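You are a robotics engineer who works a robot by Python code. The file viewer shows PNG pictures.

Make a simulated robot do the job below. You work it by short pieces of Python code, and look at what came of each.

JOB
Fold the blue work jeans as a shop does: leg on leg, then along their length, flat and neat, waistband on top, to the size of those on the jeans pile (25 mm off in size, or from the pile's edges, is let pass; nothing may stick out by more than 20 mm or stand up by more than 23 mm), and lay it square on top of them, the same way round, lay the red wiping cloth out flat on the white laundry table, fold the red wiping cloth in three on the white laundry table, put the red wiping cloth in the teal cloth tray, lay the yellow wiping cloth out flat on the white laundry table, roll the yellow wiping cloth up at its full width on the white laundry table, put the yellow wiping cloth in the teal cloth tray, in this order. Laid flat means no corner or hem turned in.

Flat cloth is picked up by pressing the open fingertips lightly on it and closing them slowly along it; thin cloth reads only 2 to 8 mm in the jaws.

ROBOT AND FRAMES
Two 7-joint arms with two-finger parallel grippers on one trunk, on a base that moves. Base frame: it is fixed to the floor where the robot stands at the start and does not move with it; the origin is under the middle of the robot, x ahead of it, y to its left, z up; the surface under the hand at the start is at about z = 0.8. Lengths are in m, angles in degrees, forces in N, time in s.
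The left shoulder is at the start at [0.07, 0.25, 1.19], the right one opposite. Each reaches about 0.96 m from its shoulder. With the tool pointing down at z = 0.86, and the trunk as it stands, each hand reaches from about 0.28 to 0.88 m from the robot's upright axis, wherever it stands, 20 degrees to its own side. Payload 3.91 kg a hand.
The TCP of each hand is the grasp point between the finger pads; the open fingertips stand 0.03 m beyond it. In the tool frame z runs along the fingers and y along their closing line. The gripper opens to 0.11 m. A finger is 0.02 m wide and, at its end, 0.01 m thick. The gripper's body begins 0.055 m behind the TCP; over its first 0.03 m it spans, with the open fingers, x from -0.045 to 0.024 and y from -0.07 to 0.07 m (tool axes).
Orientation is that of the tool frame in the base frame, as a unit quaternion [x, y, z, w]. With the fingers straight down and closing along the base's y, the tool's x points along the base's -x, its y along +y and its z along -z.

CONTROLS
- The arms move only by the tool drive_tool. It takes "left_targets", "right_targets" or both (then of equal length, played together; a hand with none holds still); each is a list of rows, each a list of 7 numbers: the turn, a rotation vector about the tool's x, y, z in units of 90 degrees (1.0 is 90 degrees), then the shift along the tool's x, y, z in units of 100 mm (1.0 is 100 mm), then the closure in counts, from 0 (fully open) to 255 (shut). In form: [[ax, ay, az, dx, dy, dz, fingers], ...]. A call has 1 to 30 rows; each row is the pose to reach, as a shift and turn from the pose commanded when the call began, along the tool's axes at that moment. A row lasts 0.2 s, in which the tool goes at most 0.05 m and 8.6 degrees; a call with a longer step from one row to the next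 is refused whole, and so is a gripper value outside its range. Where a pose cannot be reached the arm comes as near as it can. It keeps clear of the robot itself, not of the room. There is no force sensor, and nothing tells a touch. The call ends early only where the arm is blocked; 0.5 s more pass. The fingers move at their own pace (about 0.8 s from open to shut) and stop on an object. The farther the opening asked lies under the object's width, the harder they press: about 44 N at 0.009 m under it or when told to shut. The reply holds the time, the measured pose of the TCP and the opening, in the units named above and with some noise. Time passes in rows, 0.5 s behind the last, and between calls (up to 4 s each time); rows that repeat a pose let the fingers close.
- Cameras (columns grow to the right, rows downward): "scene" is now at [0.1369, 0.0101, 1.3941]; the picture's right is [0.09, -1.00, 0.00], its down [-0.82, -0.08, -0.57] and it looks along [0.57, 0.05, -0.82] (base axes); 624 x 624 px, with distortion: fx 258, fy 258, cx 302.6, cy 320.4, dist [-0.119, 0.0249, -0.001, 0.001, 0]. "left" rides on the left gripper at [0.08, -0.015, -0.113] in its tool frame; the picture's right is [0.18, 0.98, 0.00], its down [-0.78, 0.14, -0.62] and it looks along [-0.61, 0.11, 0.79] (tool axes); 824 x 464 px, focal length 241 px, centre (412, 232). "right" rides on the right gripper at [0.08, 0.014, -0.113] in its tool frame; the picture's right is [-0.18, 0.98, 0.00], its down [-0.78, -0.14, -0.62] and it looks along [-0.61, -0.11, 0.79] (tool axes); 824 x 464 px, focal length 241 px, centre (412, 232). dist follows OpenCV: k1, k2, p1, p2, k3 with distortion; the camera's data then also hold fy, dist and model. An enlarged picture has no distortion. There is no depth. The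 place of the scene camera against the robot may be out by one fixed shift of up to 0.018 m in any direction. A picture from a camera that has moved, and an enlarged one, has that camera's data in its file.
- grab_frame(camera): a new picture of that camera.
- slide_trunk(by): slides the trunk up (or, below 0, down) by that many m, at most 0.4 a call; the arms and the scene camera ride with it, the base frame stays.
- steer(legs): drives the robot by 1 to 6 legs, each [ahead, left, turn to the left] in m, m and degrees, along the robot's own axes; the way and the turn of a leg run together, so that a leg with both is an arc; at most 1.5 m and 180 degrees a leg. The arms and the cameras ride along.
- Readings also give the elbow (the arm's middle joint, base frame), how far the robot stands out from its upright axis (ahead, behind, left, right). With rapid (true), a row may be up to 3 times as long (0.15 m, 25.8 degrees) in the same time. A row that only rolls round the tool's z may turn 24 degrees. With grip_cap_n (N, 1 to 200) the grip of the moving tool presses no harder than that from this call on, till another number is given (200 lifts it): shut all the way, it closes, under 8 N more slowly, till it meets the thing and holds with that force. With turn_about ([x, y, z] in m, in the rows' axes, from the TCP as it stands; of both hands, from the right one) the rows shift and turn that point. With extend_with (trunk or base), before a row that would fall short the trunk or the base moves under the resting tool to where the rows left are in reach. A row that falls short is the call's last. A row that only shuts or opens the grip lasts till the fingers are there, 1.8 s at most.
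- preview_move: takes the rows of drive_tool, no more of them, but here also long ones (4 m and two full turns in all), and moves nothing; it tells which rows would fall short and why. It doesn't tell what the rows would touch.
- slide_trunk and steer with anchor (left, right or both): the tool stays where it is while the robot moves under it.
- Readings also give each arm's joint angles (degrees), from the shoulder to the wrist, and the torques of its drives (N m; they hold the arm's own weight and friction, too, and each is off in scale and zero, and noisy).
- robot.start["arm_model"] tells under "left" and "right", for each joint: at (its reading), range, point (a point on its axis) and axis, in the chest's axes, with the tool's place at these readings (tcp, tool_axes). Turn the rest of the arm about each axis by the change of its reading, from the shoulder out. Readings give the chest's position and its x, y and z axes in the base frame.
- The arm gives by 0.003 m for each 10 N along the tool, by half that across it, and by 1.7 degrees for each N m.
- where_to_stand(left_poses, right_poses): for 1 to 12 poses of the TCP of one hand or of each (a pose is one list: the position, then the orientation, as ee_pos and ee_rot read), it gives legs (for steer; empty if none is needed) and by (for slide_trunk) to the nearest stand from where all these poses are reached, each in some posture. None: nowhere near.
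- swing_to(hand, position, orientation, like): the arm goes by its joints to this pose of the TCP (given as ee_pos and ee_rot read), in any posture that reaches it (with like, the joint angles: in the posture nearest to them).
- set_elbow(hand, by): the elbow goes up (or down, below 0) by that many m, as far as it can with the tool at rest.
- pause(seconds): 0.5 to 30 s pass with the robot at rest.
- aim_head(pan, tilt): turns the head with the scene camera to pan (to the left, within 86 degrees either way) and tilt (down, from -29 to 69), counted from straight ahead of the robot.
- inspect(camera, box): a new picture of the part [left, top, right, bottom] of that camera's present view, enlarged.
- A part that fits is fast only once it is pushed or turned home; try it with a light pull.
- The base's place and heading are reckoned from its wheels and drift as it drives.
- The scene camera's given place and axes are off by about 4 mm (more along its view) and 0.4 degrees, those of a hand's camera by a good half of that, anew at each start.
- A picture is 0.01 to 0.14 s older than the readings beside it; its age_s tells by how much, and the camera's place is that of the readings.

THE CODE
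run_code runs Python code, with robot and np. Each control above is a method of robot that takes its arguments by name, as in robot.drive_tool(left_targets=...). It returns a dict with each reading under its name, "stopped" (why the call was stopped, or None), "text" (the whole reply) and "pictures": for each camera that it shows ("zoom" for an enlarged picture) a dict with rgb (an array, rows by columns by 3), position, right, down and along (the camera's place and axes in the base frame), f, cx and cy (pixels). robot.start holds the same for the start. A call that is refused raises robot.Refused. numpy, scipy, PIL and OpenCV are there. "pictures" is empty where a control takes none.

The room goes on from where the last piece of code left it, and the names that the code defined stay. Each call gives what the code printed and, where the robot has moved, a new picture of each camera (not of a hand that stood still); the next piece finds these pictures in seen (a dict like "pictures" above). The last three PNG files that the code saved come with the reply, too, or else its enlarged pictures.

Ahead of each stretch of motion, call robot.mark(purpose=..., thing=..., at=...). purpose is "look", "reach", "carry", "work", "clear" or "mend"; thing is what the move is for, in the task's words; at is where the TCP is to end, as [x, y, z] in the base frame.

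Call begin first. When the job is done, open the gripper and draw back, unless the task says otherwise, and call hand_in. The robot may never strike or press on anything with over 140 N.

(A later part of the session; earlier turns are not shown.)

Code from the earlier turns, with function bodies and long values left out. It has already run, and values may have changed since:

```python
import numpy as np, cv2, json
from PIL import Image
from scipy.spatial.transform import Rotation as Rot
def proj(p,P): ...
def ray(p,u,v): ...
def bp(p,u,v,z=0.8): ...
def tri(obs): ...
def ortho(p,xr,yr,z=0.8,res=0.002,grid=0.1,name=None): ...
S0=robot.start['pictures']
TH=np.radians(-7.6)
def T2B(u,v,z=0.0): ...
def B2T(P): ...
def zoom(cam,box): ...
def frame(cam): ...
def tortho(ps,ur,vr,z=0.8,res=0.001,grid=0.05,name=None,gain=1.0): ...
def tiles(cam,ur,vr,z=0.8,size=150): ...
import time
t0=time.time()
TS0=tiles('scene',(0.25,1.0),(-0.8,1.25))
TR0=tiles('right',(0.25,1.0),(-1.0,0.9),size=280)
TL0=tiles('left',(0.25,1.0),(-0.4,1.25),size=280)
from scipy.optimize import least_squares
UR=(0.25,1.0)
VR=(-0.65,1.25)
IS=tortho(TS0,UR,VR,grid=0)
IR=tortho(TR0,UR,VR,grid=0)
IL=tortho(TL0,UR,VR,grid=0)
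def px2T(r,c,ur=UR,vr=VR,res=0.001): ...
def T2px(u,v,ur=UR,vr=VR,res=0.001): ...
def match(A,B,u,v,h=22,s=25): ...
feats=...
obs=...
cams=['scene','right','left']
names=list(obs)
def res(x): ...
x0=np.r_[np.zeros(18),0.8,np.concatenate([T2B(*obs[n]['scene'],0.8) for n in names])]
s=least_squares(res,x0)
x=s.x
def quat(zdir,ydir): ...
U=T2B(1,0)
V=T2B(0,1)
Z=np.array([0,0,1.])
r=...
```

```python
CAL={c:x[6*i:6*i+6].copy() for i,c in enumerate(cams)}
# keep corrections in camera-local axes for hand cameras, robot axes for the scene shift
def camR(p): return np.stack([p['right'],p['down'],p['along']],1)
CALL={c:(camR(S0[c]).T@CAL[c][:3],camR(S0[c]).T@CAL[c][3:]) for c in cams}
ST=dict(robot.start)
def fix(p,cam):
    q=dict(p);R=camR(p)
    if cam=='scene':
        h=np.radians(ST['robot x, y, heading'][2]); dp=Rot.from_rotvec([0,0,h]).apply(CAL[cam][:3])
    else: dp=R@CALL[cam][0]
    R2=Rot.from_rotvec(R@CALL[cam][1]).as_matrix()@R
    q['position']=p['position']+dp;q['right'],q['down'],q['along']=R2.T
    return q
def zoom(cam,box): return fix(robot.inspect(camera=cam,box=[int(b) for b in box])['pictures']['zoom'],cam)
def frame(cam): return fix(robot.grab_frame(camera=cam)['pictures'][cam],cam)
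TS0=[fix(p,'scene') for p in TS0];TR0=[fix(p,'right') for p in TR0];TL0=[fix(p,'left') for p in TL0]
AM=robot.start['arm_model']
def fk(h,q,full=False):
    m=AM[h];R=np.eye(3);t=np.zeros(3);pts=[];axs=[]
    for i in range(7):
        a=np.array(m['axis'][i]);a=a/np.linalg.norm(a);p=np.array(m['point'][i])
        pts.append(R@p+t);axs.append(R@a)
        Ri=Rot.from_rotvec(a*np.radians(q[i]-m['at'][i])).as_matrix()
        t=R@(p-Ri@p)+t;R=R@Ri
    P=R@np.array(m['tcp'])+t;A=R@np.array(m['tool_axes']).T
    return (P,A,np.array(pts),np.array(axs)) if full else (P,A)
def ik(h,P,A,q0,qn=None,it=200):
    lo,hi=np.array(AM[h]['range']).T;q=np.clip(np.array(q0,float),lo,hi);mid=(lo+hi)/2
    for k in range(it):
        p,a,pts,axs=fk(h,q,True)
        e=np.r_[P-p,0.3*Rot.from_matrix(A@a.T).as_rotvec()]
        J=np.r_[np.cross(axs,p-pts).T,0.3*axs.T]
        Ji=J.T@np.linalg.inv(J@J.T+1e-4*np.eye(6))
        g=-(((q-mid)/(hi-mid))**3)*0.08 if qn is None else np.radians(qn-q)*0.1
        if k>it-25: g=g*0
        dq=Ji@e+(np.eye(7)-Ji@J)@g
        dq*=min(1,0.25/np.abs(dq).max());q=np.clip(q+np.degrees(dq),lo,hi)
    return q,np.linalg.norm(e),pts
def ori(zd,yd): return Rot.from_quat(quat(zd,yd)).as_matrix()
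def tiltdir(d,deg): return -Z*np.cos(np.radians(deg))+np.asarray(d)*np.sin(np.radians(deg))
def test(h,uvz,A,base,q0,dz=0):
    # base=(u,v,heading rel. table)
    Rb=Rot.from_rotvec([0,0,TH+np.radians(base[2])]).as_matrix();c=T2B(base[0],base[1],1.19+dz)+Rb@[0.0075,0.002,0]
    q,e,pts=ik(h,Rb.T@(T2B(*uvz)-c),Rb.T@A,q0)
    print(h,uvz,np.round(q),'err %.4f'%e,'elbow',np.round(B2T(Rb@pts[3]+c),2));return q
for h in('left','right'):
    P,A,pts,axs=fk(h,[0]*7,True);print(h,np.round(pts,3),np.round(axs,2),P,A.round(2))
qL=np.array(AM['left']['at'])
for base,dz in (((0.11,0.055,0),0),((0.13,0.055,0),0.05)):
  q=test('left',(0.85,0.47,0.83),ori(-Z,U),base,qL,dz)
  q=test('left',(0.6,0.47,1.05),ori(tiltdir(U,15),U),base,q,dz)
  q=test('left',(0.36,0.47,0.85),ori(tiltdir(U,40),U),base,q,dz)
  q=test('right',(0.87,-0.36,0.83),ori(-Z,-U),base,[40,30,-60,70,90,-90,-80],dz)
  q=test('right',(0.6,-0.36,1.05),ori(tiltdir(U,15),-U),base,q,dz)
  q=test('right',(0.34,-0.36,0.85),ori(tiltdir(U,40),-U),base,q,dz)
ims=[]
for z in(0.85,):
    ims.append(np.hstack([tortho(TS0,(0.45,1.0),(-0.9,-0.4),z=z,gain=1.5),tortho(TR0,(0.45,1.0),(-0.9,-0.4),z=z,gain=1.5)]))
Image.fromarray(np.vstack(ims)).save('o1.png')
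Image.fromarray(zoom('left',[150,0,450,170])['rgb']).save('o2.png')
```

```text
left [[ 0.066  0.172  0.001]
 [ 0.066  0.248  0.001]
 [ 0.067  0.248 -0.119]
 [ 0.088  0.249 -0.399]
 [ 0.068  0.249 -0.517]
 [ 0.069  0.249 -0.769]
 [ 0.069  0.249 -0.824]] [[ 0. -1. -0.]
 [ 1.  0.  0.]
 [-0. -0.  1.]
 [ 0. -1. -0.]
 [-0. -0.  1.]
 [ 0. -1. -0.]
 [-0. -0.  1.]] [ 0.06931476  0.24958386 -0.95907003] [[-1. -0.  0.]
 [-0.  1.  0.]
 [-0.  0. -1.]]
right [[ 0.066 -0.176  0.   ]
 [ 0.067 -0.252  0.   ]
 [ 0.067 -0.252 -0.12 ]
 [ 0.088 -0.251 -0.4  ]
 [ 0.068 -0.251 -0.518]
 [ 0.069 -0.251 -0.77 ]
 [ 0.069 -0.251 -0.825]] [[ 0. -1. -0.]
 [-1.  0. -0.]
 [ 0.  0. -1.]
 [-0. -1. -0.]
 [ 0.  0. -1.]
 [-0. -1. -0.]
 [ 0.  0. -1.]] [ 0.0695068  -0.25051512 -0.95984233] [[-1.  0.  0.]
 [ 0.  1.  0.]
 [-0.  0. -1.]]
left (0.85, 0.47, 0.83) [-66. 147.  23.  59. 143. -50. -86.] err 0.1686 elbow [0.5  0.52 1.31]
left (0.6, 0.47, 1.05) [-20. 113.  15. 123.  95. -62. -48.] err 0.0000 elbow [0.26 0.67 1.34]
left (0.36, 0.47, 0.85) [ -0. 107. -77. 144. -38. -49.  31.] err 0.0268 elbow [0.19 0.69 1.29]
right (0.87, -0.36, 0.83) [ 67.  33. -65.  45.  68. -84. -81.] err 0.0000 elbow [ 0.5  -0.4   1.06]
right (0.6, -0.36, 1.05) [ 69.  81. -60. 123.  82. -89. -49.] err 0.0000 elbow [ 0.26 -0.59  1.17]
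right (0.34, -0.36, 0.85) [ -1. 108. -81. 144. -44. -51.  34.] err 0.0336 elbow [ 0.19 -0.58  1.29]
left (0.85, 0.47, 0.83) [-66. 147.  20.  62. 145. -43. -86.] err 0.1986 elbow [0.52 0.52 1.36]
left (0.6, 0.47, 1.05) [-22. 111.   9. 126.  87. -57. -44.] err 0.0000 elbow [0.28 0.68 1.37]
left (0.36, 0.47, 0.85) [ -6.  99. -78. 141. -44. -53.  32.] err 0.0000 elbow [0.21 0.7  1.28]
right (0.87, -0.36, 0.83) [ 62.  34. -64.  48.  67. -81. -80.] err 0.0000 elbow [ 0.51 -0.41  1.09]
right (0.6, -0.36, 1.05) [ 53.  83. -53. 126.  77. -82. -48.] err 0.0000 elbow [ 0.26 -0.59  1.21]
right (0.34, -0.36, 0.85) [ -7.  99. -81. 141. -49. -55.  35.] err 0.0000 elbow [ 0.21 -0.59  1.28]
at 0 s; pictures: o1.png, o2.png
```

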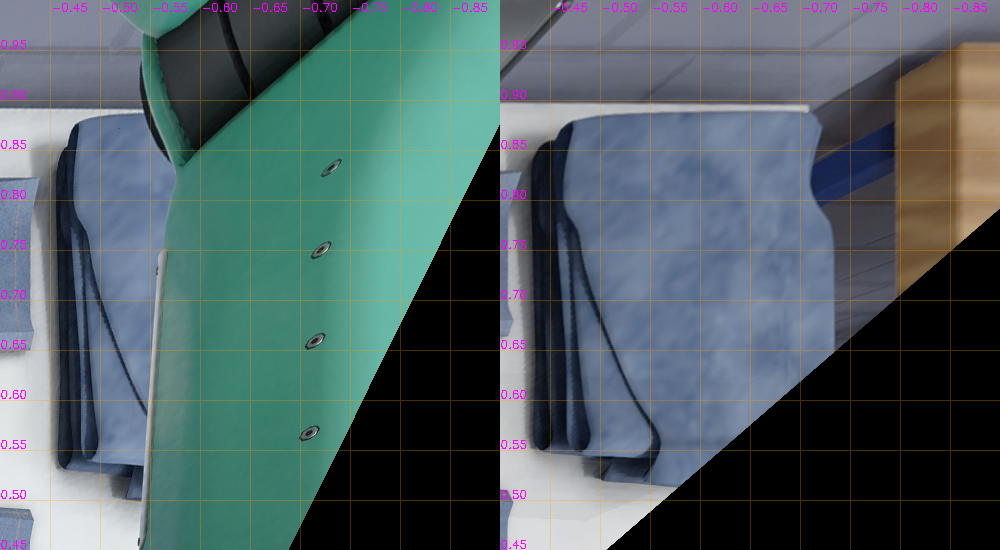

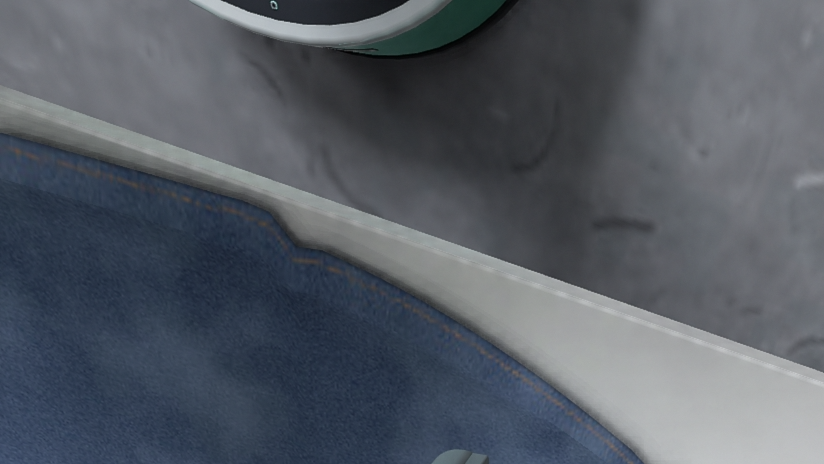

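```python
from scipy.interpolate import PchipInterpolator
from scipy.spatial.transform import Slerp
CMD={};GR={'left':0.11,'right':0.11}
def meas(h): return np.array(ST[h+'_ee_pos']),Rot.from_quat(ST[h+'_ee_rot']).as_matrix()
def upd(r,sync=()):
    for k,v in r.items():
        if k not in('pictures',): ST[k]=v
    for h in sync: CMD[h]=meas(h)
    return r
for h in('left','right'): CMD[h]=meas(h)
def show(hs=('left','right')):
    print('t',ST['time'],'stopped',ST.get('stopped'),'base',ST['robot x, y, heading'],'chest z',ST['chest position'][2])
    for h in hs:
        P,R=meas(h);e=B2T(P-CMD[h][0])*1000
        print(h,'uvz',np.round(B2T(P),4),'err mm',np.round(e,1),'rot err %.1f'%np.degrees(Rot.from_matrix(R@CMD[h][1].T).magnitude()),'w',ST[h+'_gripper_width'],'q',ST[h+'_joint angles'],'tau',ST[h+'_joint torques'])
def cnt(w): return float(np.clip(255*(1-w/0.11),0,255))
def seg(h,wps,start=None):
    """wps: (nrows, uvz or None, R or None, width or None) -> list of (P,R,w), smooth through the points"""
    P,R,w=start if start is not None else (*CMD[h],GR[h])
    ts=[0];Ps=[P];Rs=[R];ws=[w]
    for n,p,r,g in wps:
        ts.append(ts[-1]+n);Ps.append(Ps[-1] if p is None else T2B(*p));Rs.append(Rs[-1] if r is None else r);ws.append(ws[-1] if g is None else g)
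    t=np.arange(1,ts[-1]+1)
    Pi=PchipInterpolator(ts,B2T(np.array(Ps)))(t);Pi=T2B(Pi[:,0],Pi[:,1],Pi[:,2])
    Ri=Slerp(ts,Rot.from_matrix(np.array(Rs)))(t).as_matrix();wi=np.interp(t,ts,ws)
    return list(zip(Pi,Ri,wi))
def rows(h,L):
    P0,R0=CMD[h];out=[]
    for P,R,w in L:
        out.append([float(a) for a in np.r_[Rot.from_matrix(R0.T@R).as_rotvec()/(np.pi/2),R0.T@(P-P0)/0.1]]+[int(round(cnt(w)))])
    return out
def chk(h,L):
    P,R=CMD[h];m=0;a=0
    for p,r,w in L:
        m=max(m,np.linalg.norm(p-P));a=max(a,np.degrees(Rot.from_matrix(r@R.T).magnitude()));P,R=p,r
    return round(m,4),round(a,1)
def pad(d):
    n=max(len(L) for L in d.values())
    return {h:list(L)+[L[-1]]*(n-len(L)) for h,L in d.items()},n
def prev(left=None,right=None):
    d,n=pad({h:L for h,L in(('left',left),('right',right)) if L})
    idx=np.unique(np.round(np.linspace(0,n-1,min(n,30))).astype(int))
    print({h:chk(h,L) for h,L in d.items()},n)
    r=robot.preview_move(**{h+'_targets':rows(h,[L[i] for i in idx]) for h,L in d.items()});print(r['text']);return r
def go(left=None,right=None,quiet=False,**kw):
    d,n=pad({h:L for h,L in(('left',left),('right',right)) if L})
    for i in range(0,n,30):
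        r=robot.drive_tool(**{h+'_targets':rows(h,L[i:i+30]) for h,L in d.items()},**kw);upd(r)
        for h,L in d.items():
            P,R,w=L[min(i+30,n)-1];CMD[h]=(P,R);GR[h]=w
        if r['stopped']:
            print('STOPPED',r['text']);show(tuple(d))
            for h in d: CMD[h]=meas(h)
            return r
    if not quiet: show(tuple(d))
    return r
def mark(p,thing,uvz): robot.mark(purpose=p,thing=thing,at=[round(float(a),3) for a in T2B(*uvz)])
def leg_to(u,v,hd):
    x,y,h=ST['robot x, y, heading'];tgt=T2B(u,v)[:2];dh=np.degrees(TH)+hd-h
    d=tgt-[x,y];a=np.radians(h+dh/2);k=1 if abs(dh)<1e-3 else np.radians(dh/2)/np.sin(np.radians(dh/2))
    return [float(k*(d[0]*np.cos(a)+d[1]*np.sin(a))),float(k*(-d[0]*np.sin(a)+d[1]*np.cos(a))),float(dh)]
qB=[60,45,-65,70,70,-88,-80]
base=(0.12,0.055,0)
for dz in(0,0.04):
  for h,v,ug,sg in(('left',0.47,0.845,1),('right',-0.38,0.87,-1)):
    q=test(h,(0.78,v,0.96),ori(-Z,sg*U),base,qB,dz);q1=q
    q=test(h,(ug,v,0.825),ori(-Z,sg*U),base,q,dz)
    q=test(h,(0.61,v,1.06),ori(tiltdir(U,20),sg*U),base,q,dz)
    q=test(h,(1.228-ug,v,0.84),ori(tiltdir(U,30),sg*U),base,q,dz)
    if dz==0:
        q0=np.array(AM[h]['at']);print(np.round([fk(h,q0+(q1-q0)*s)[0] for s in np.linspace(0,1,7)],2).tolist())
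print(leg_to(*base))
# wall foot and trestles
print(B2T(bp(TS0[0],466,478,0.0)),B2T(bp(TS0[0],127,391,0.0)),B2T(bp(TS0[0],22,414,0.0)))
```

```text
left (0.78, 0.47, 0.96) [ 78.  54. -77.  81.  83. -92. -64.] err 0.0000 elbow [0.44 0.62 1.14]
left (0.845, 0.47, 0.825) [ 65.  40. -69.  58.  72. -84. -75.] err 0.0000 elbow [0.49 0.55 1.06]
left (0.61, 0.47, 1.06) [ 65.  82. -56. 125.  80. -85. -48.] err 0.0000 elbow [0.26 0.7  1.17]
left (0.383, 0.47, 0.84) [  5. 106. -71. 144. -11. -42.  13.] err 0.0194 elbow [0.19 0.69 1.28]
[[0.34, 0.5, -0.05], [0.37, 0.53, -0.1], [0.41, 0.53, -0.15], [0.47, 0.5, -0.21], [0.53, 0.46, -0.24], [0.59, 0.42, -0.25], [0.65, 0.41, -0.23]]
right (0.78, -0.38, 0.96) [ 77.  55. -77.  80.  82. -92. -66.] err 0.0000 elbow [ 0.43 -0.51  1.14]
right (0.87, -0.38, 0.825) [ 66.  36. -66.  47.  69. -84. -82.] err 0.0000 elbow [ 0.5  -0.41  1.06]
right (0.61, -0.38, 1.06) [ 61.  84. -51. 124.  81. -84. -52.] err 0.0000 elbow [ 0.25 -0.59  1.17]
right (0.358, -0.38, 0.84) [  4. 110. -77. 144. -22. -39.  22.] err 0.0112 elbow [ 0.19 -0.58  1.31]
[[0.49, 0.0, -0.07], [0.48, 0.06, -0.04], [0.55, 0.07, 0.05], [0.71, -0.02, 0.08], [0.82, -0.19, -0.0], [0.79, -0.35, -0.15], [0.65, -0.44, -0.23]]
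left (0.78, 0.47, 0.96) [ 73.  53. -76.  80.  80. -89. -64.] err 0.0000 elbow [0.44 0.61 1.16]
left (0.845, 0.47, 0.825) [ 61.  38. -66.  54.  69. -81. -77.] err 0.0000 elbow [0.49 0.53 1.08]
left (0.61, 0.47, 1.06) [ 56.  83. -53. 126.  76. -80. -48.] err 0.0000 elbow [0.26 0.7  1.2 ]
left (0.383, 0.47, 0.84) [  1. 100. -70. 141. -14. -43.  14.] err 0.0000 elbow [0.2  0.7  1.28]
right (0.78, -0.38, 0.96) [ 72.  54. -75.  79.  80. -89. -67.] err 0.0000 elbow [ 0.43 -0.51  1.16]
right (0.87, -0.38, 0.825) [ 63.  33. -63.  42.  66. -81. -84.] err 0.0000 elbow [ 0.51 -0.4   1.08]
right (0.61, -0.38, 1.06) [ 51.  85. -48. 124.  77. -79. -51.] err 0.0000 elbow [ 0.24 -0.59  1.21]
right (0.358, -0.38, 0.84) [ -1. 104. -75. 140. -24. -41.  23.] err 0.0000 elbow [ 0.2  -0.59  1.3 ]
[0.12662688312669831, 0.04626755234376079, -7.6]
[ 0.34158318 -0.75940781  0.        ] [0.35849976 1.11852759 0.        ] [0.05297201 1.6864445  0.        ]
at 0 s; pictures: none, as the robot has not moved
```

```python
Rz=lambda d: Rot.from_rotvec([0,0,np.radians(d)]).as_matrix()
def rel(uvz,R,base):
    # pose that, after driving to base, will be uvz/R
    x,y,h=ST['robot x, y, heading'];M=Rz(h-(np.degrees(TH)+base[2]))
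    return M@(T2B(*uvz)-T2B(base[0],base[1]))+[x,y,0],M@R
def swing(h,P,R,like=None):
    kw={} if like is None else dict(like=[float(a) for a in like])
    r=robot.swing_to(hand=h,position=[float(a) for a in P],orientation=[float(a) for a in Rot.from_matrix(R).as_quat()],**kw);upd(r)
    CMD[h]=(np.array(P),R) if not r['stopped'] else meas(h);show((h,));return r
def steer(legs,**kw):
    r=robot.steer(legs=legs,**kw);upd(r,('left','right'));show();return r
base=(0.12,0.055,0)
mark('reach','blue work jeans',(0.80,0.47,0.95))
swing('left',*rel((0.80,0.47,0.95),ori(-Z,U),base),like=[76,50,-76,75,82,-91,-66])
mark('reach','blue work jeans',(0.80,-0.38,0.95))
r=swing('right',*rel((0.80,-0.38,0.95),ori(-Z,-U),base),like=[76,50,-76,75,82,-91,-66])
if not r['stopped']:
    steer([leg_to(*base)])
```

```text
t 6.2 stopped None base [-0.0031, 0.0009, 0.0] chest z 1.1886
left uvz [0.6149 0.5026 0.949 ] err mm [-1.   0.9 -1. ] rot err 0.2 w 0.11 q [74.6, 51.2, -72.1, 77.6, 79.0, -93.3, -65.6] tau [23.64, 5.56, 9.72, 2.23, -0.14, 0.02, 0.09]
t 12.6 stopped None base [-0.0031, 0.0009, 0.0] chest z 1.1878
right uvz [ 0.728  -0.3414  0.9499] err mm [-0.3 -0.6 -0.1] rot err 0.1 w 0.1103 q [79.8, 53.0, -80.5, 76.1, 83.6, -89.7, -67.4] tau [22.69, 3.75, 9.29, 0.2, -0.27, -0.2, -0.16]
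t 14.7 stopped None base [0.1245, 0.0319, -7.6] chest z 1.1879
left uvz [0.7983 0.4664 0.9509] err mm [0. 0. 0.] rot err 0.0 w 0.11 q [75.3, 51.4, -73.2, 77.7, 79.7, -92.9, -65.5] tau [23.63, 4.14, 9.61, 1.57, -0.3, 0.18, 0.04]
right uvz [ 0.7982 -0.3822  0.9506] err mm [0. 0. 0.] rot err 0.0 w 0.1103 q [79.8, 53.0, -80.5, 76.0, 83.6, -89.7, -67.4] tau [23.13, 3.06, 9.14, -1.27, -0.31, -0.21, -0.26]
at 15 s; pictures: scene, right, left
```

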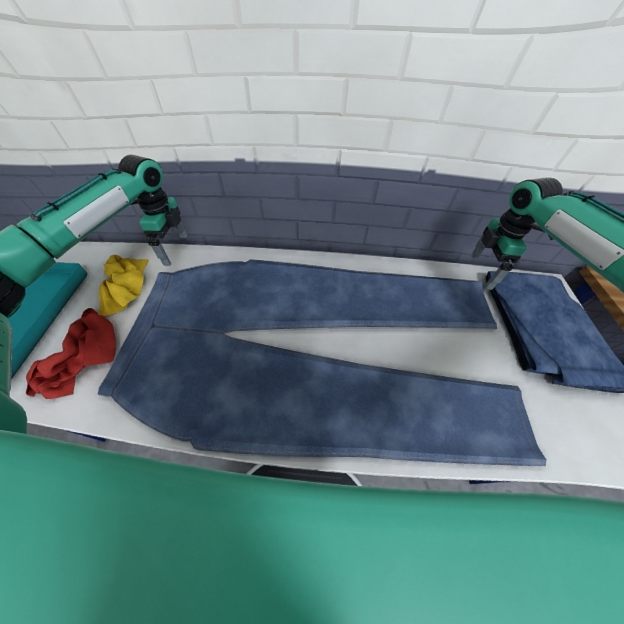

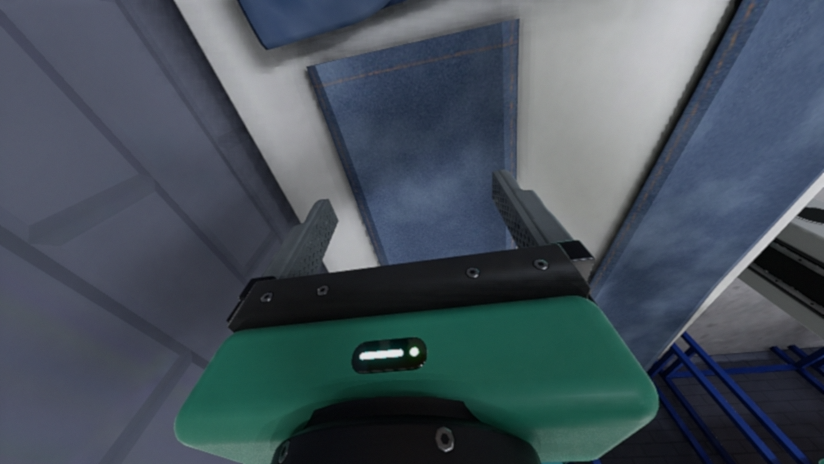

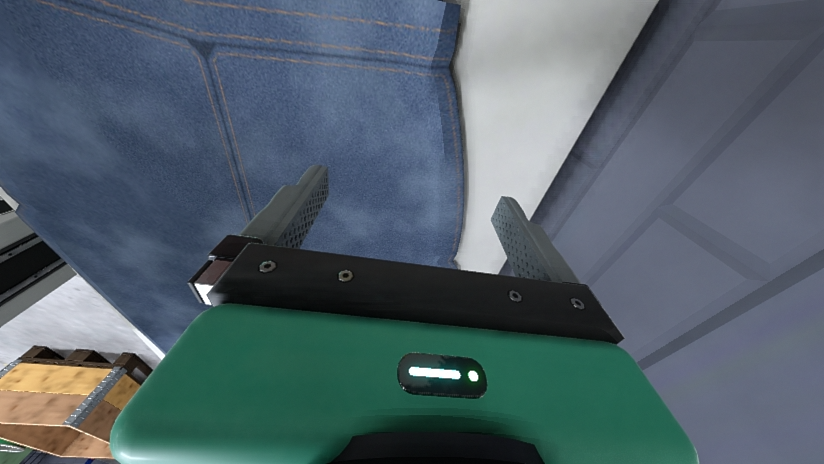

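```python
TS1=tiles('scene',(0.3,1.0),(-0.9,0.75))
TR1=tiles('right',(0.45,1.0),(-0.6,-0.2),size=400)
TL1=tiles('left',(0.45,1.0),(0.25,0.65),size=400)
ZT=0.797
tortho(TS1,(0.25,1.0),(-0.85,0.65),z=ZT,name='o1.png')
Image.fromarray(np.hstack([tortho(TL1,(0.45,1.0),(0.2,0.65),z=ZT),tortho(TR1,(0.45,1.0),(-0.6,-0.15),z=ZT)])).save('o2.png')
tortho(TS1,(0.48,0.98),(-0.88,-0.42),z=0.837,res=0.0005,gain=1.6,name='o3.png');
```

```text
at 15 s; pictures: o1.png, o2.png, o3.png
```

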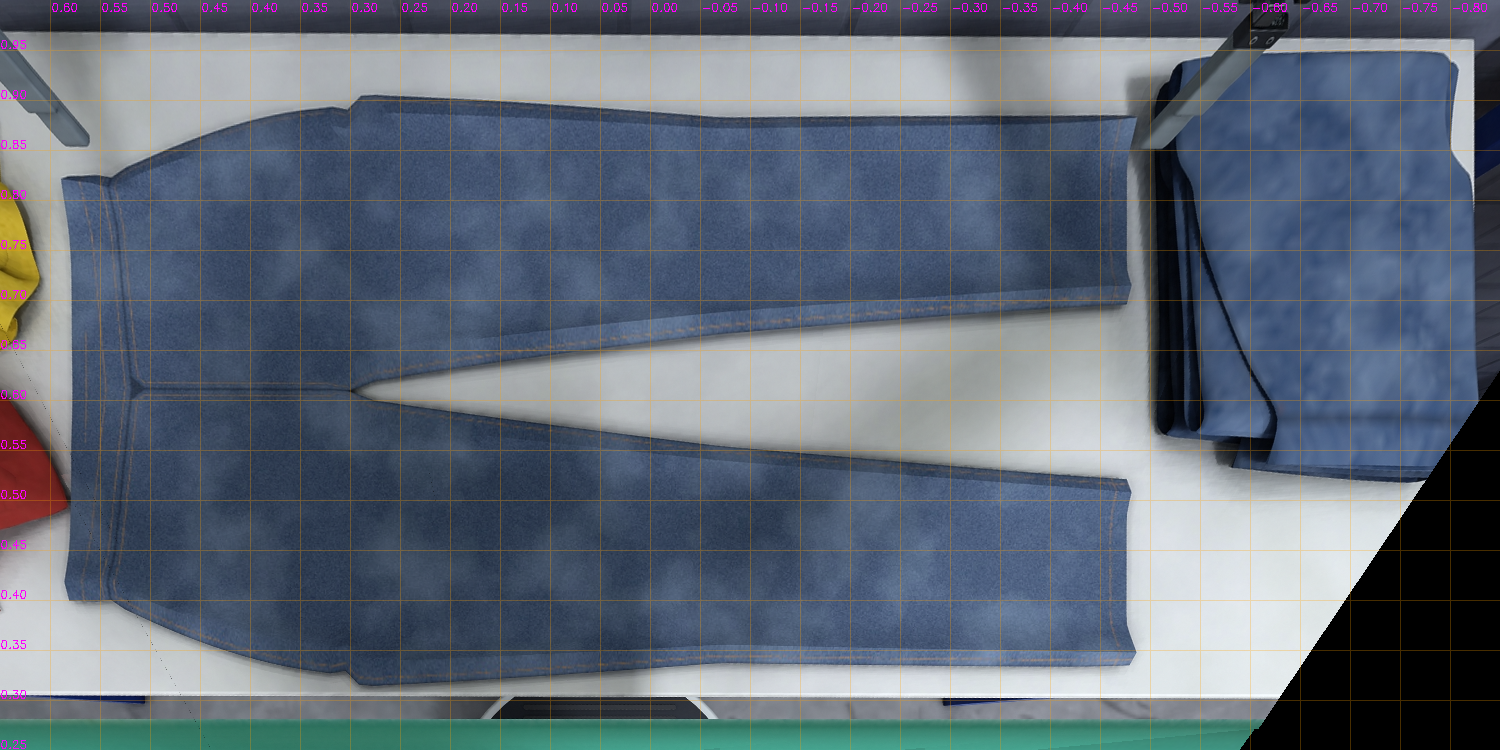

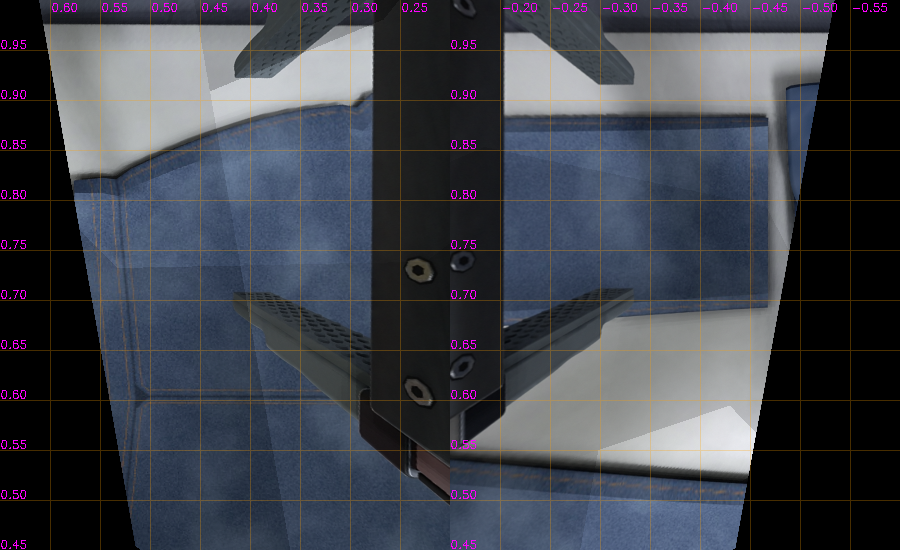

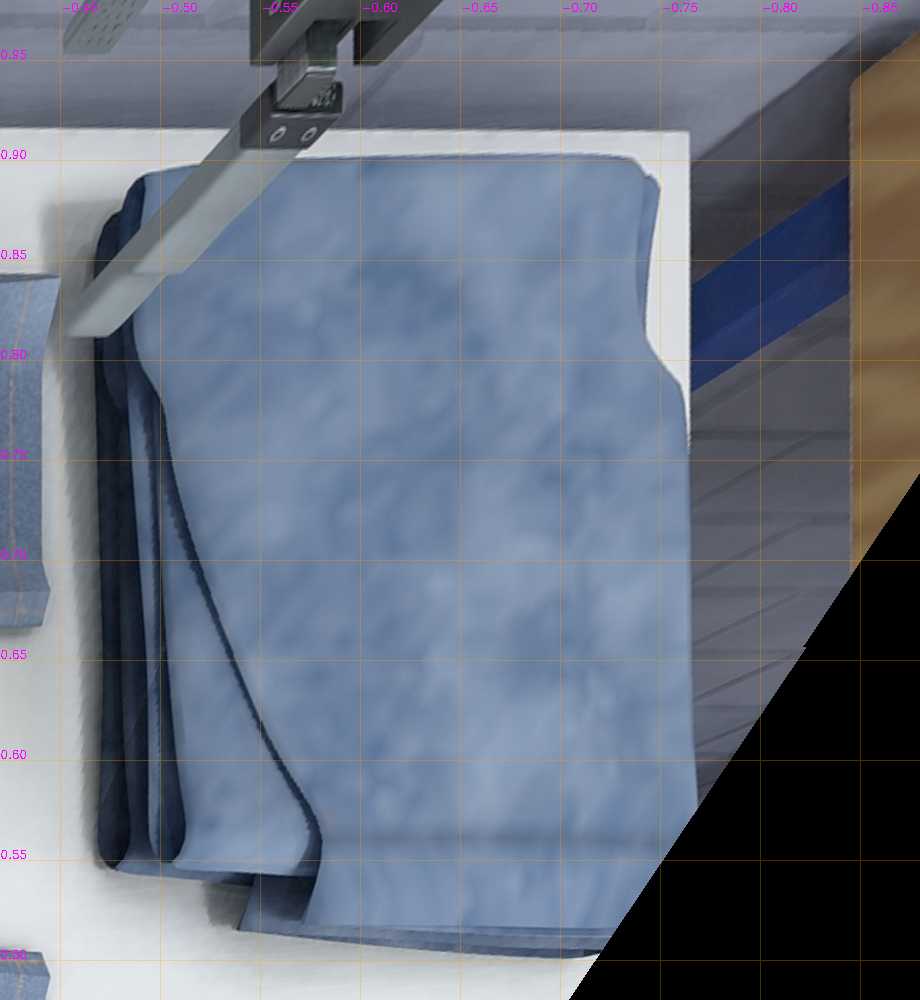

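```python
RL=ori(-Z,U);RR=ori(-Z,-U)
mark('reach','blue work jeans',(0.839,0.47,0.85))
go(left=seg('left',[(5,(0.839,0.47,0.852),RL,0.052)]),right=seg('right',[(5,(0.865,-0.42,0.852),RR,0.052)]))
TR2=tiles('right',(0.7,1.0),(-0.55,-0.3),size=400)
TL2=tiles('left',(0.7,1.0),(0.35,0.6),size=400)
Image.fromarray(np.vstack([np.hstack([tortho(TL1,(0.7,1.0),(0.35,0.6),z=0.8,res=0.0005),tortho(TR1,(0.7,1.0),(-0.55,-0.3),z=0.8,res=0.0005)]),np.hstack([tortho(TL2,(0.7,1.0),(0.35,0.6),z=0.8,res=0.0005),tortho(TR2,(0.7,1.0),(-0.55,-0.3),z=0.8,res=0.0005)])])).save('o2.png')
```

```text
t 16.2 stopped None base [0.1245, 0.0319, -7.6] chest z 1.1882
left uvz [0.84   0.4689 0.8517] err mm [ 1.  -1.1 -0.3] rot err 0.2 w 0.0525 q [69.4, 43.4, -74.1, 62.4, 76.0, -84.3, -72.4] tau [25.56, 6.28, 8.36, 2.34, -0.32, 0.18, 0.05]
right uvz [ 0.8657 -0.4228  0.8522] err mm [ 0.7 -2.8  0.2] rot err 0.1 w 0.0523 q [73.9, 40.9, -80.1, 48.2, 81.4, -81.1, -83.1] tau [26.68, 5.91, 6.43, -0.13, -0.25, -0.23, -0.18]
at 16 s; pictures: scene, right, left, o2.png
```

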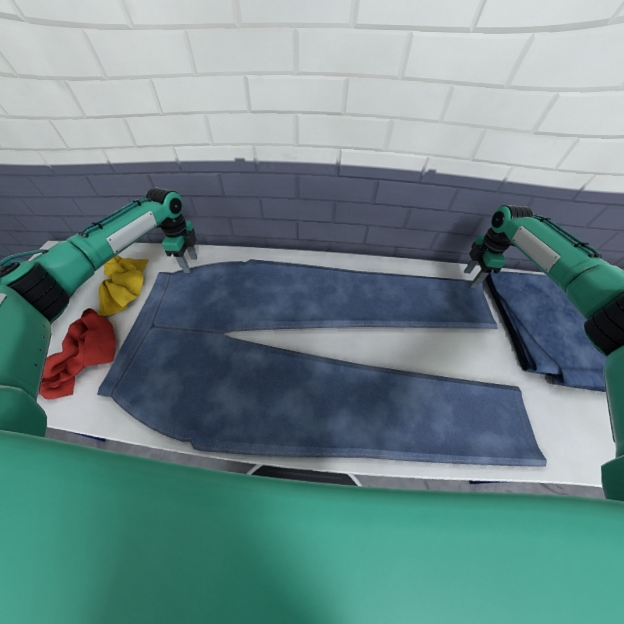

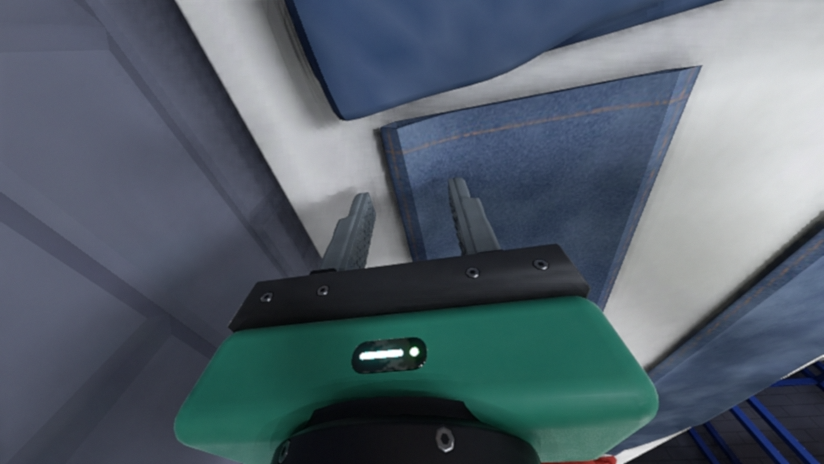

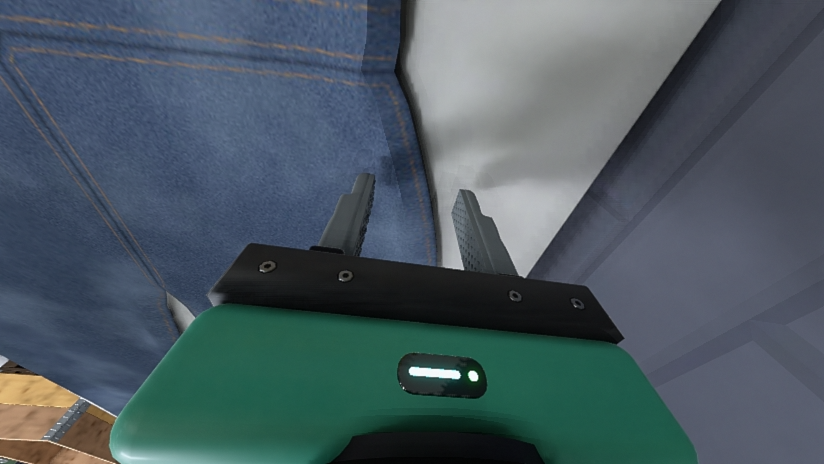

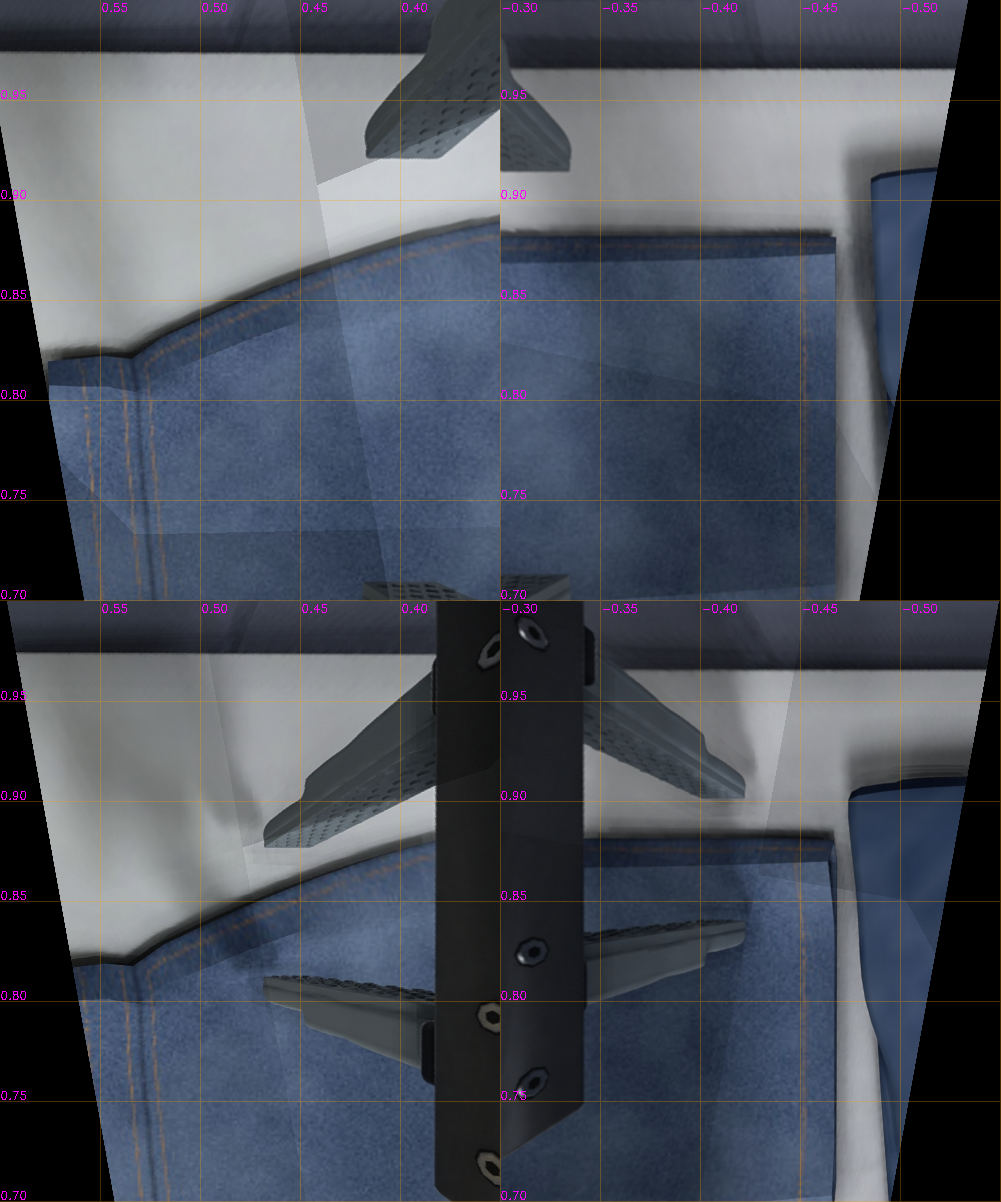

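```python
def jac_force(h,tau0,tau1):
    q=ST[h+'_joint angles'];p,a,pts,axs=fk(h,q,True);J=np.cross(axs,p-pts)
    return np.linalg.lstsq(J,np.array(tau0)-np.array(tau1),rcond=None)[0]
t0={h:ST[h+'_joint torques'] for h in CMD}
go(left=seg('left',[(2,(0.835,0.471,0.833),None,None),(3,(0.835,0.471,0.826),None,None)]),right=seg('right',[(2,(0.864,-0.418,0.833),None,None),(3,(0.864,-0.418,0.826),None,None)]))
for h in CMD: print(h,jac_force(h,t0[h],ST[h+'_joint torques']).round(1))
a=zoom('left',[290,110,550,256]);b=zoom('right',[290,110,550,256])
```

```text
t 17.4 stopped None base [0.1245, 0.0319, -7.6] chest z 1.19
left uvz [0.8358 0.4709 0.8325] err mm [ 0.8 -0.1  6.5] rot err 0.3 w 0.0526 q [67.7, 42.6, -74.1, 60.9, 75.5, -82.7, -73.1] tau [17.42, 4.49, 3.6, 1.55, 0.05, 0.29, 0.06]
right uvz [ 0.8639 -0.419   0.8326] err mm [-0.1 -1.   6.6] rot err 0.2 w 0.0522 q [72.3, 39.2, -79.8, 45.5, 80.9, -79.5, -84.1] tau [17.59, 3.52, 3.28, -0.59, -0.05, -0.07, -0.11]
left [-0.2  1.2 13.3]
right [-1.8 -1.3 14.4]
at 17 s; pictures: scene, right, left, 096_zoom.png, 097_zoom.png
```

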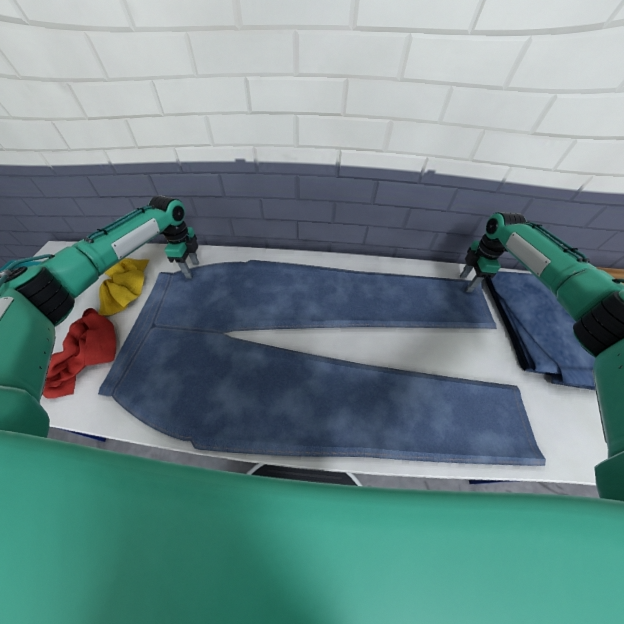

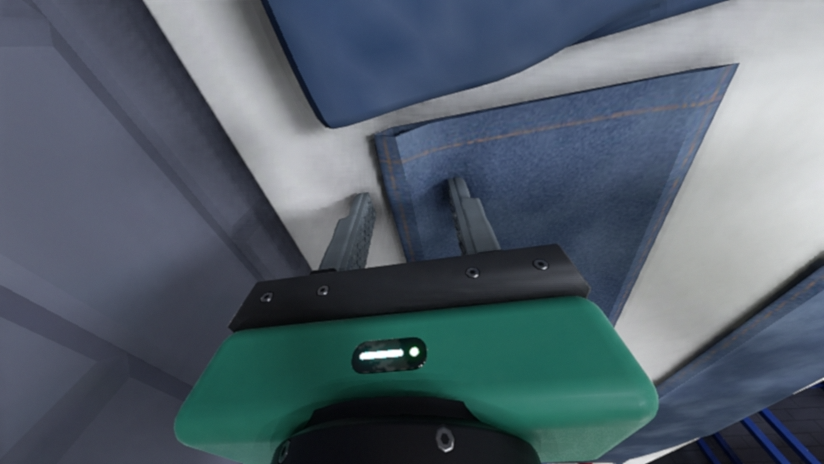

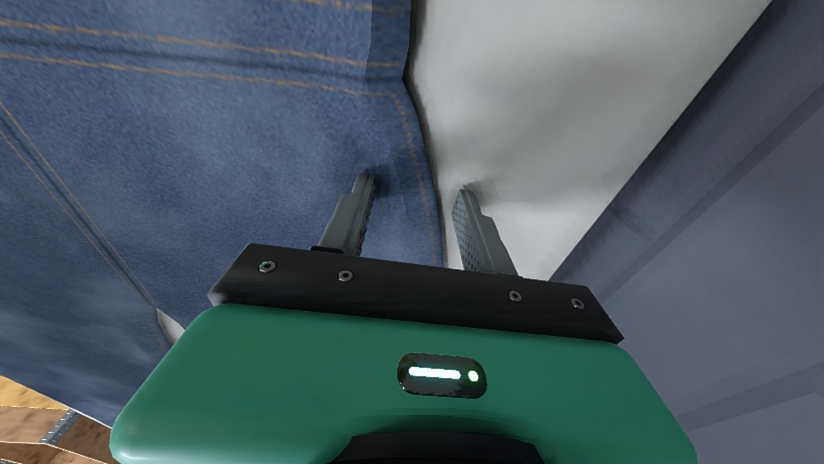

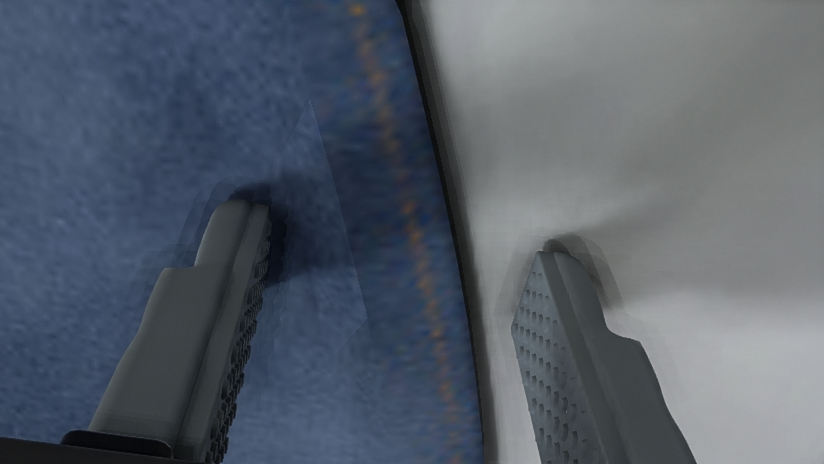

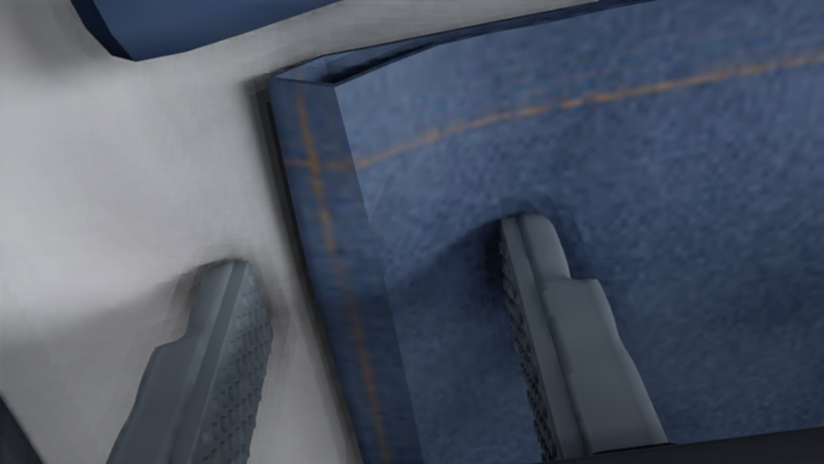

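```python
ZT=0.801
mark('work','blue work jeans',(0.827,0.471,0.83))
go(left=seg('left',[(1,(0.835,0.471,0.829),None,0.048),(7,(0.826,0.471,0.829),None,0.0),(1,None,None,None)]),right=seg('right',[(1,(0.864,-0.418,0.829),None,0.048),(7,(0.855,-0.418,0.829),None,0.0),(1,None,None,None)]))
a=zoom('left',[290,110,550,256]);b=zoom('right',[290,110,550,256])
```

```text
t 24.3 stopped None base [0.1244, 0.0319, -7.6] chest z 1.1915
left uvz [0.827  0.4697 0.8337] err mm [ 1.  -1.3  4.7] rot err 0.3 w 0.0032 q [67.4, 44.5, -74.8, 64.1, 76.2, -81.6, -71.6] tau [18.68, 7.1, 4.82, 0.7, -0.55, -0.23, 0.07]
right uvz [ 0.8562 -0.4183  0.8336] err mm [ 1.2 -0.3  4.6] rot err 0.3 w 0.0036 q [71.6, 41.1, -79.5, 49.1, 80.8, -79.4, -82.3] tau [20.32, 6.61, 3.95, -0.88, -0.36, -0.57, -0.07]
at 24 s; pictures: scene, right, left, 100_zoom.png, 101_zoom.png
```

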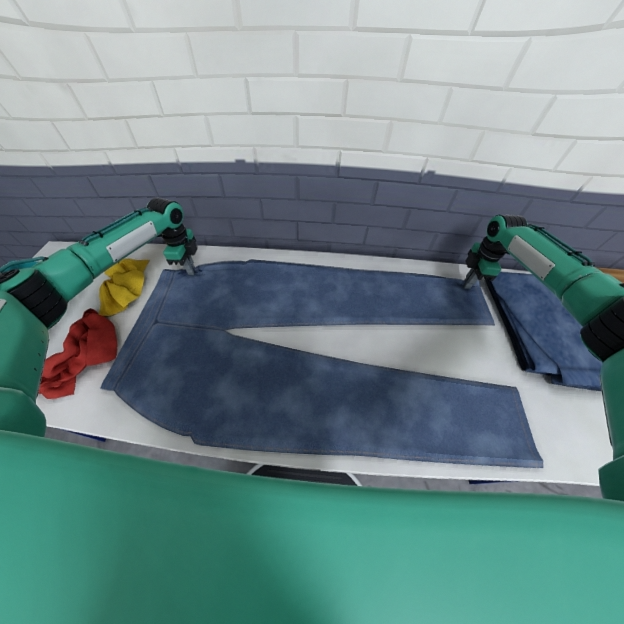

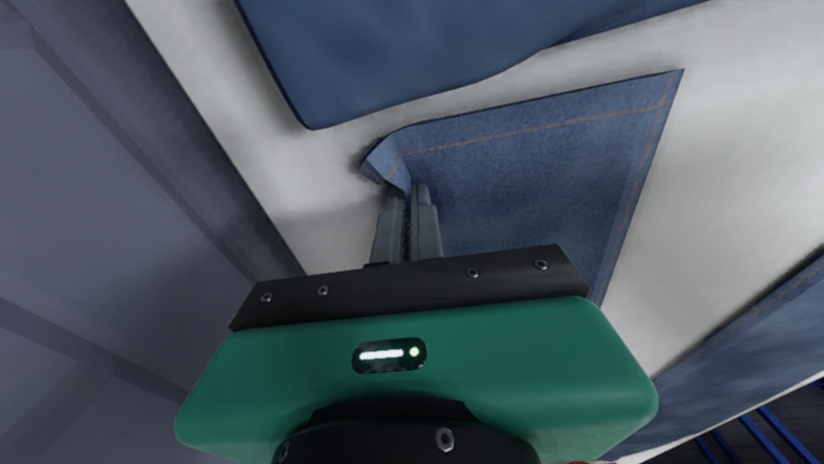

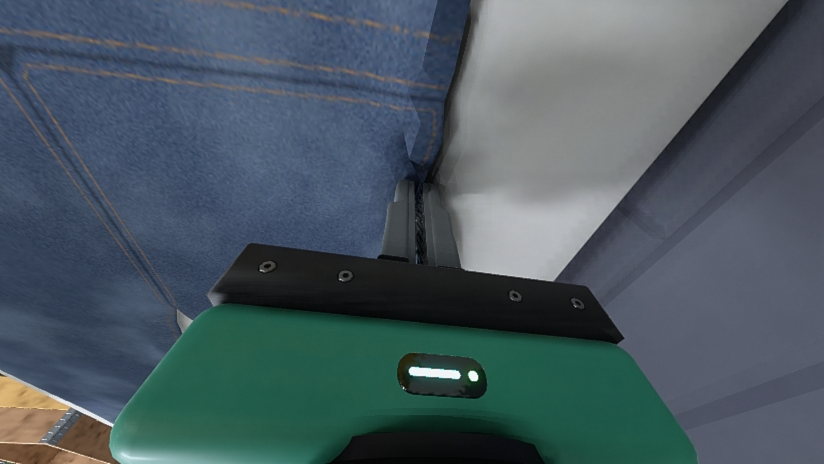

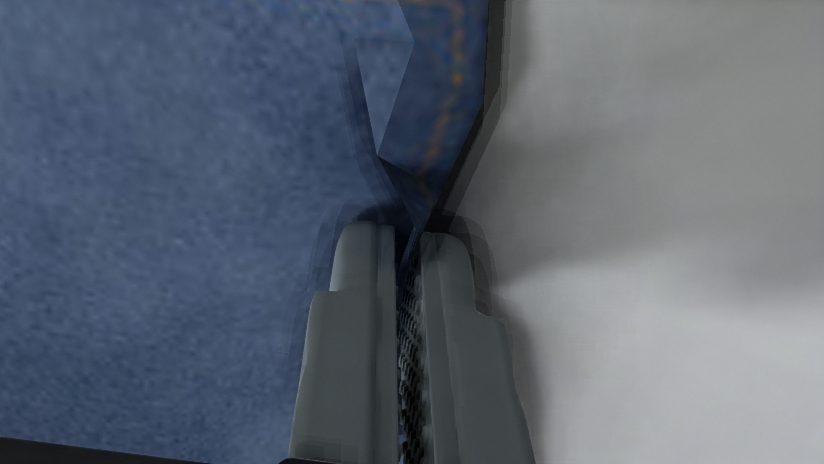

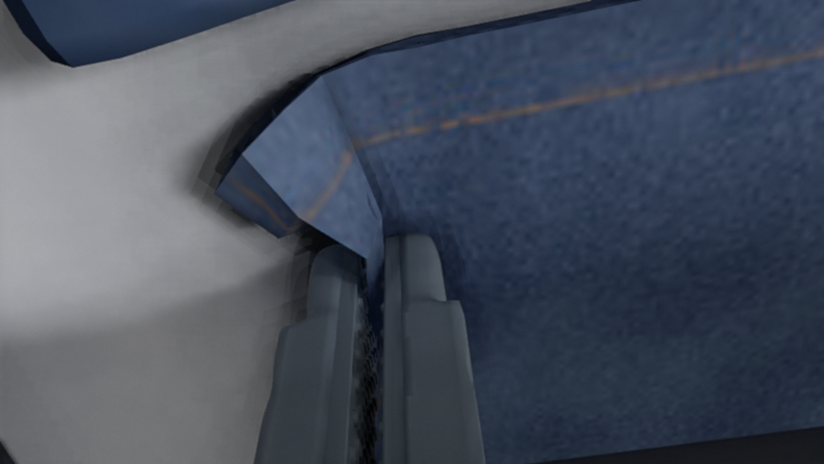

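```python
def tip(u,v,h,R):
    # TCP (uvz) for a fingertip h above the table
    return tuple(B2T(T2B(u,v,ZT+h)-0.03*R[:,2]))
TS=tiles('scene',(0.3,1.0),(-0.6,0.65))
tortho(TS,(0.25,1.0),(-0.6,0.65),z=0.804,name='o1.png')
def RLt(a): return ori(tiltdir(U,a),U)
def RRt(a): return ori(tiltdir(U,a),-U)
mark('work','blue work jeans',(0.76,0.471,0.98))
L=seg('left',[(3,tip(0.818,0.471,0.05,RLt(3)),RLt(3),None),(5,tip(0.745,0.472,0.155,RLt(12)),RLt(12),None)])
R=seg('right',[(3,tip(0.846,-0.418,0.055,RRt(3)),RRt(3),None),(5,tip(0.76,-0.419,0.175,RRt(12)),RRt(12),None)])
go(left=L,right=R);
```

```text
t 26.4 stopped None base [0.1244, 0.0319, -7.6] chest z 1.1877
left uvz [0.737  0.4692 0.9844] err mm [-1.7 -2.8 -0.9] rot err 0.3 w 0.003 q [72.8, 64.5, -69.8, 99.1, 76.9, -85.3, -57.0] tau [19.81, 7.48, 11.08, 0.0, -0.84, -0.07, 0.03]
right uvz [ 0.7521 -0.4188  1.0034] err mm [-1.7  0.2 -1.9] rot err 0.2 w 0.0038 q [80.6, 66.5, -76.6, 92.2, 81.3, -83.8, -64.9] tau [19.09, 5.22, 10.26, -2.0, -0.93, -0.24, -0.21]
at 27 s; pictures: scene, right, left, o1.png
```

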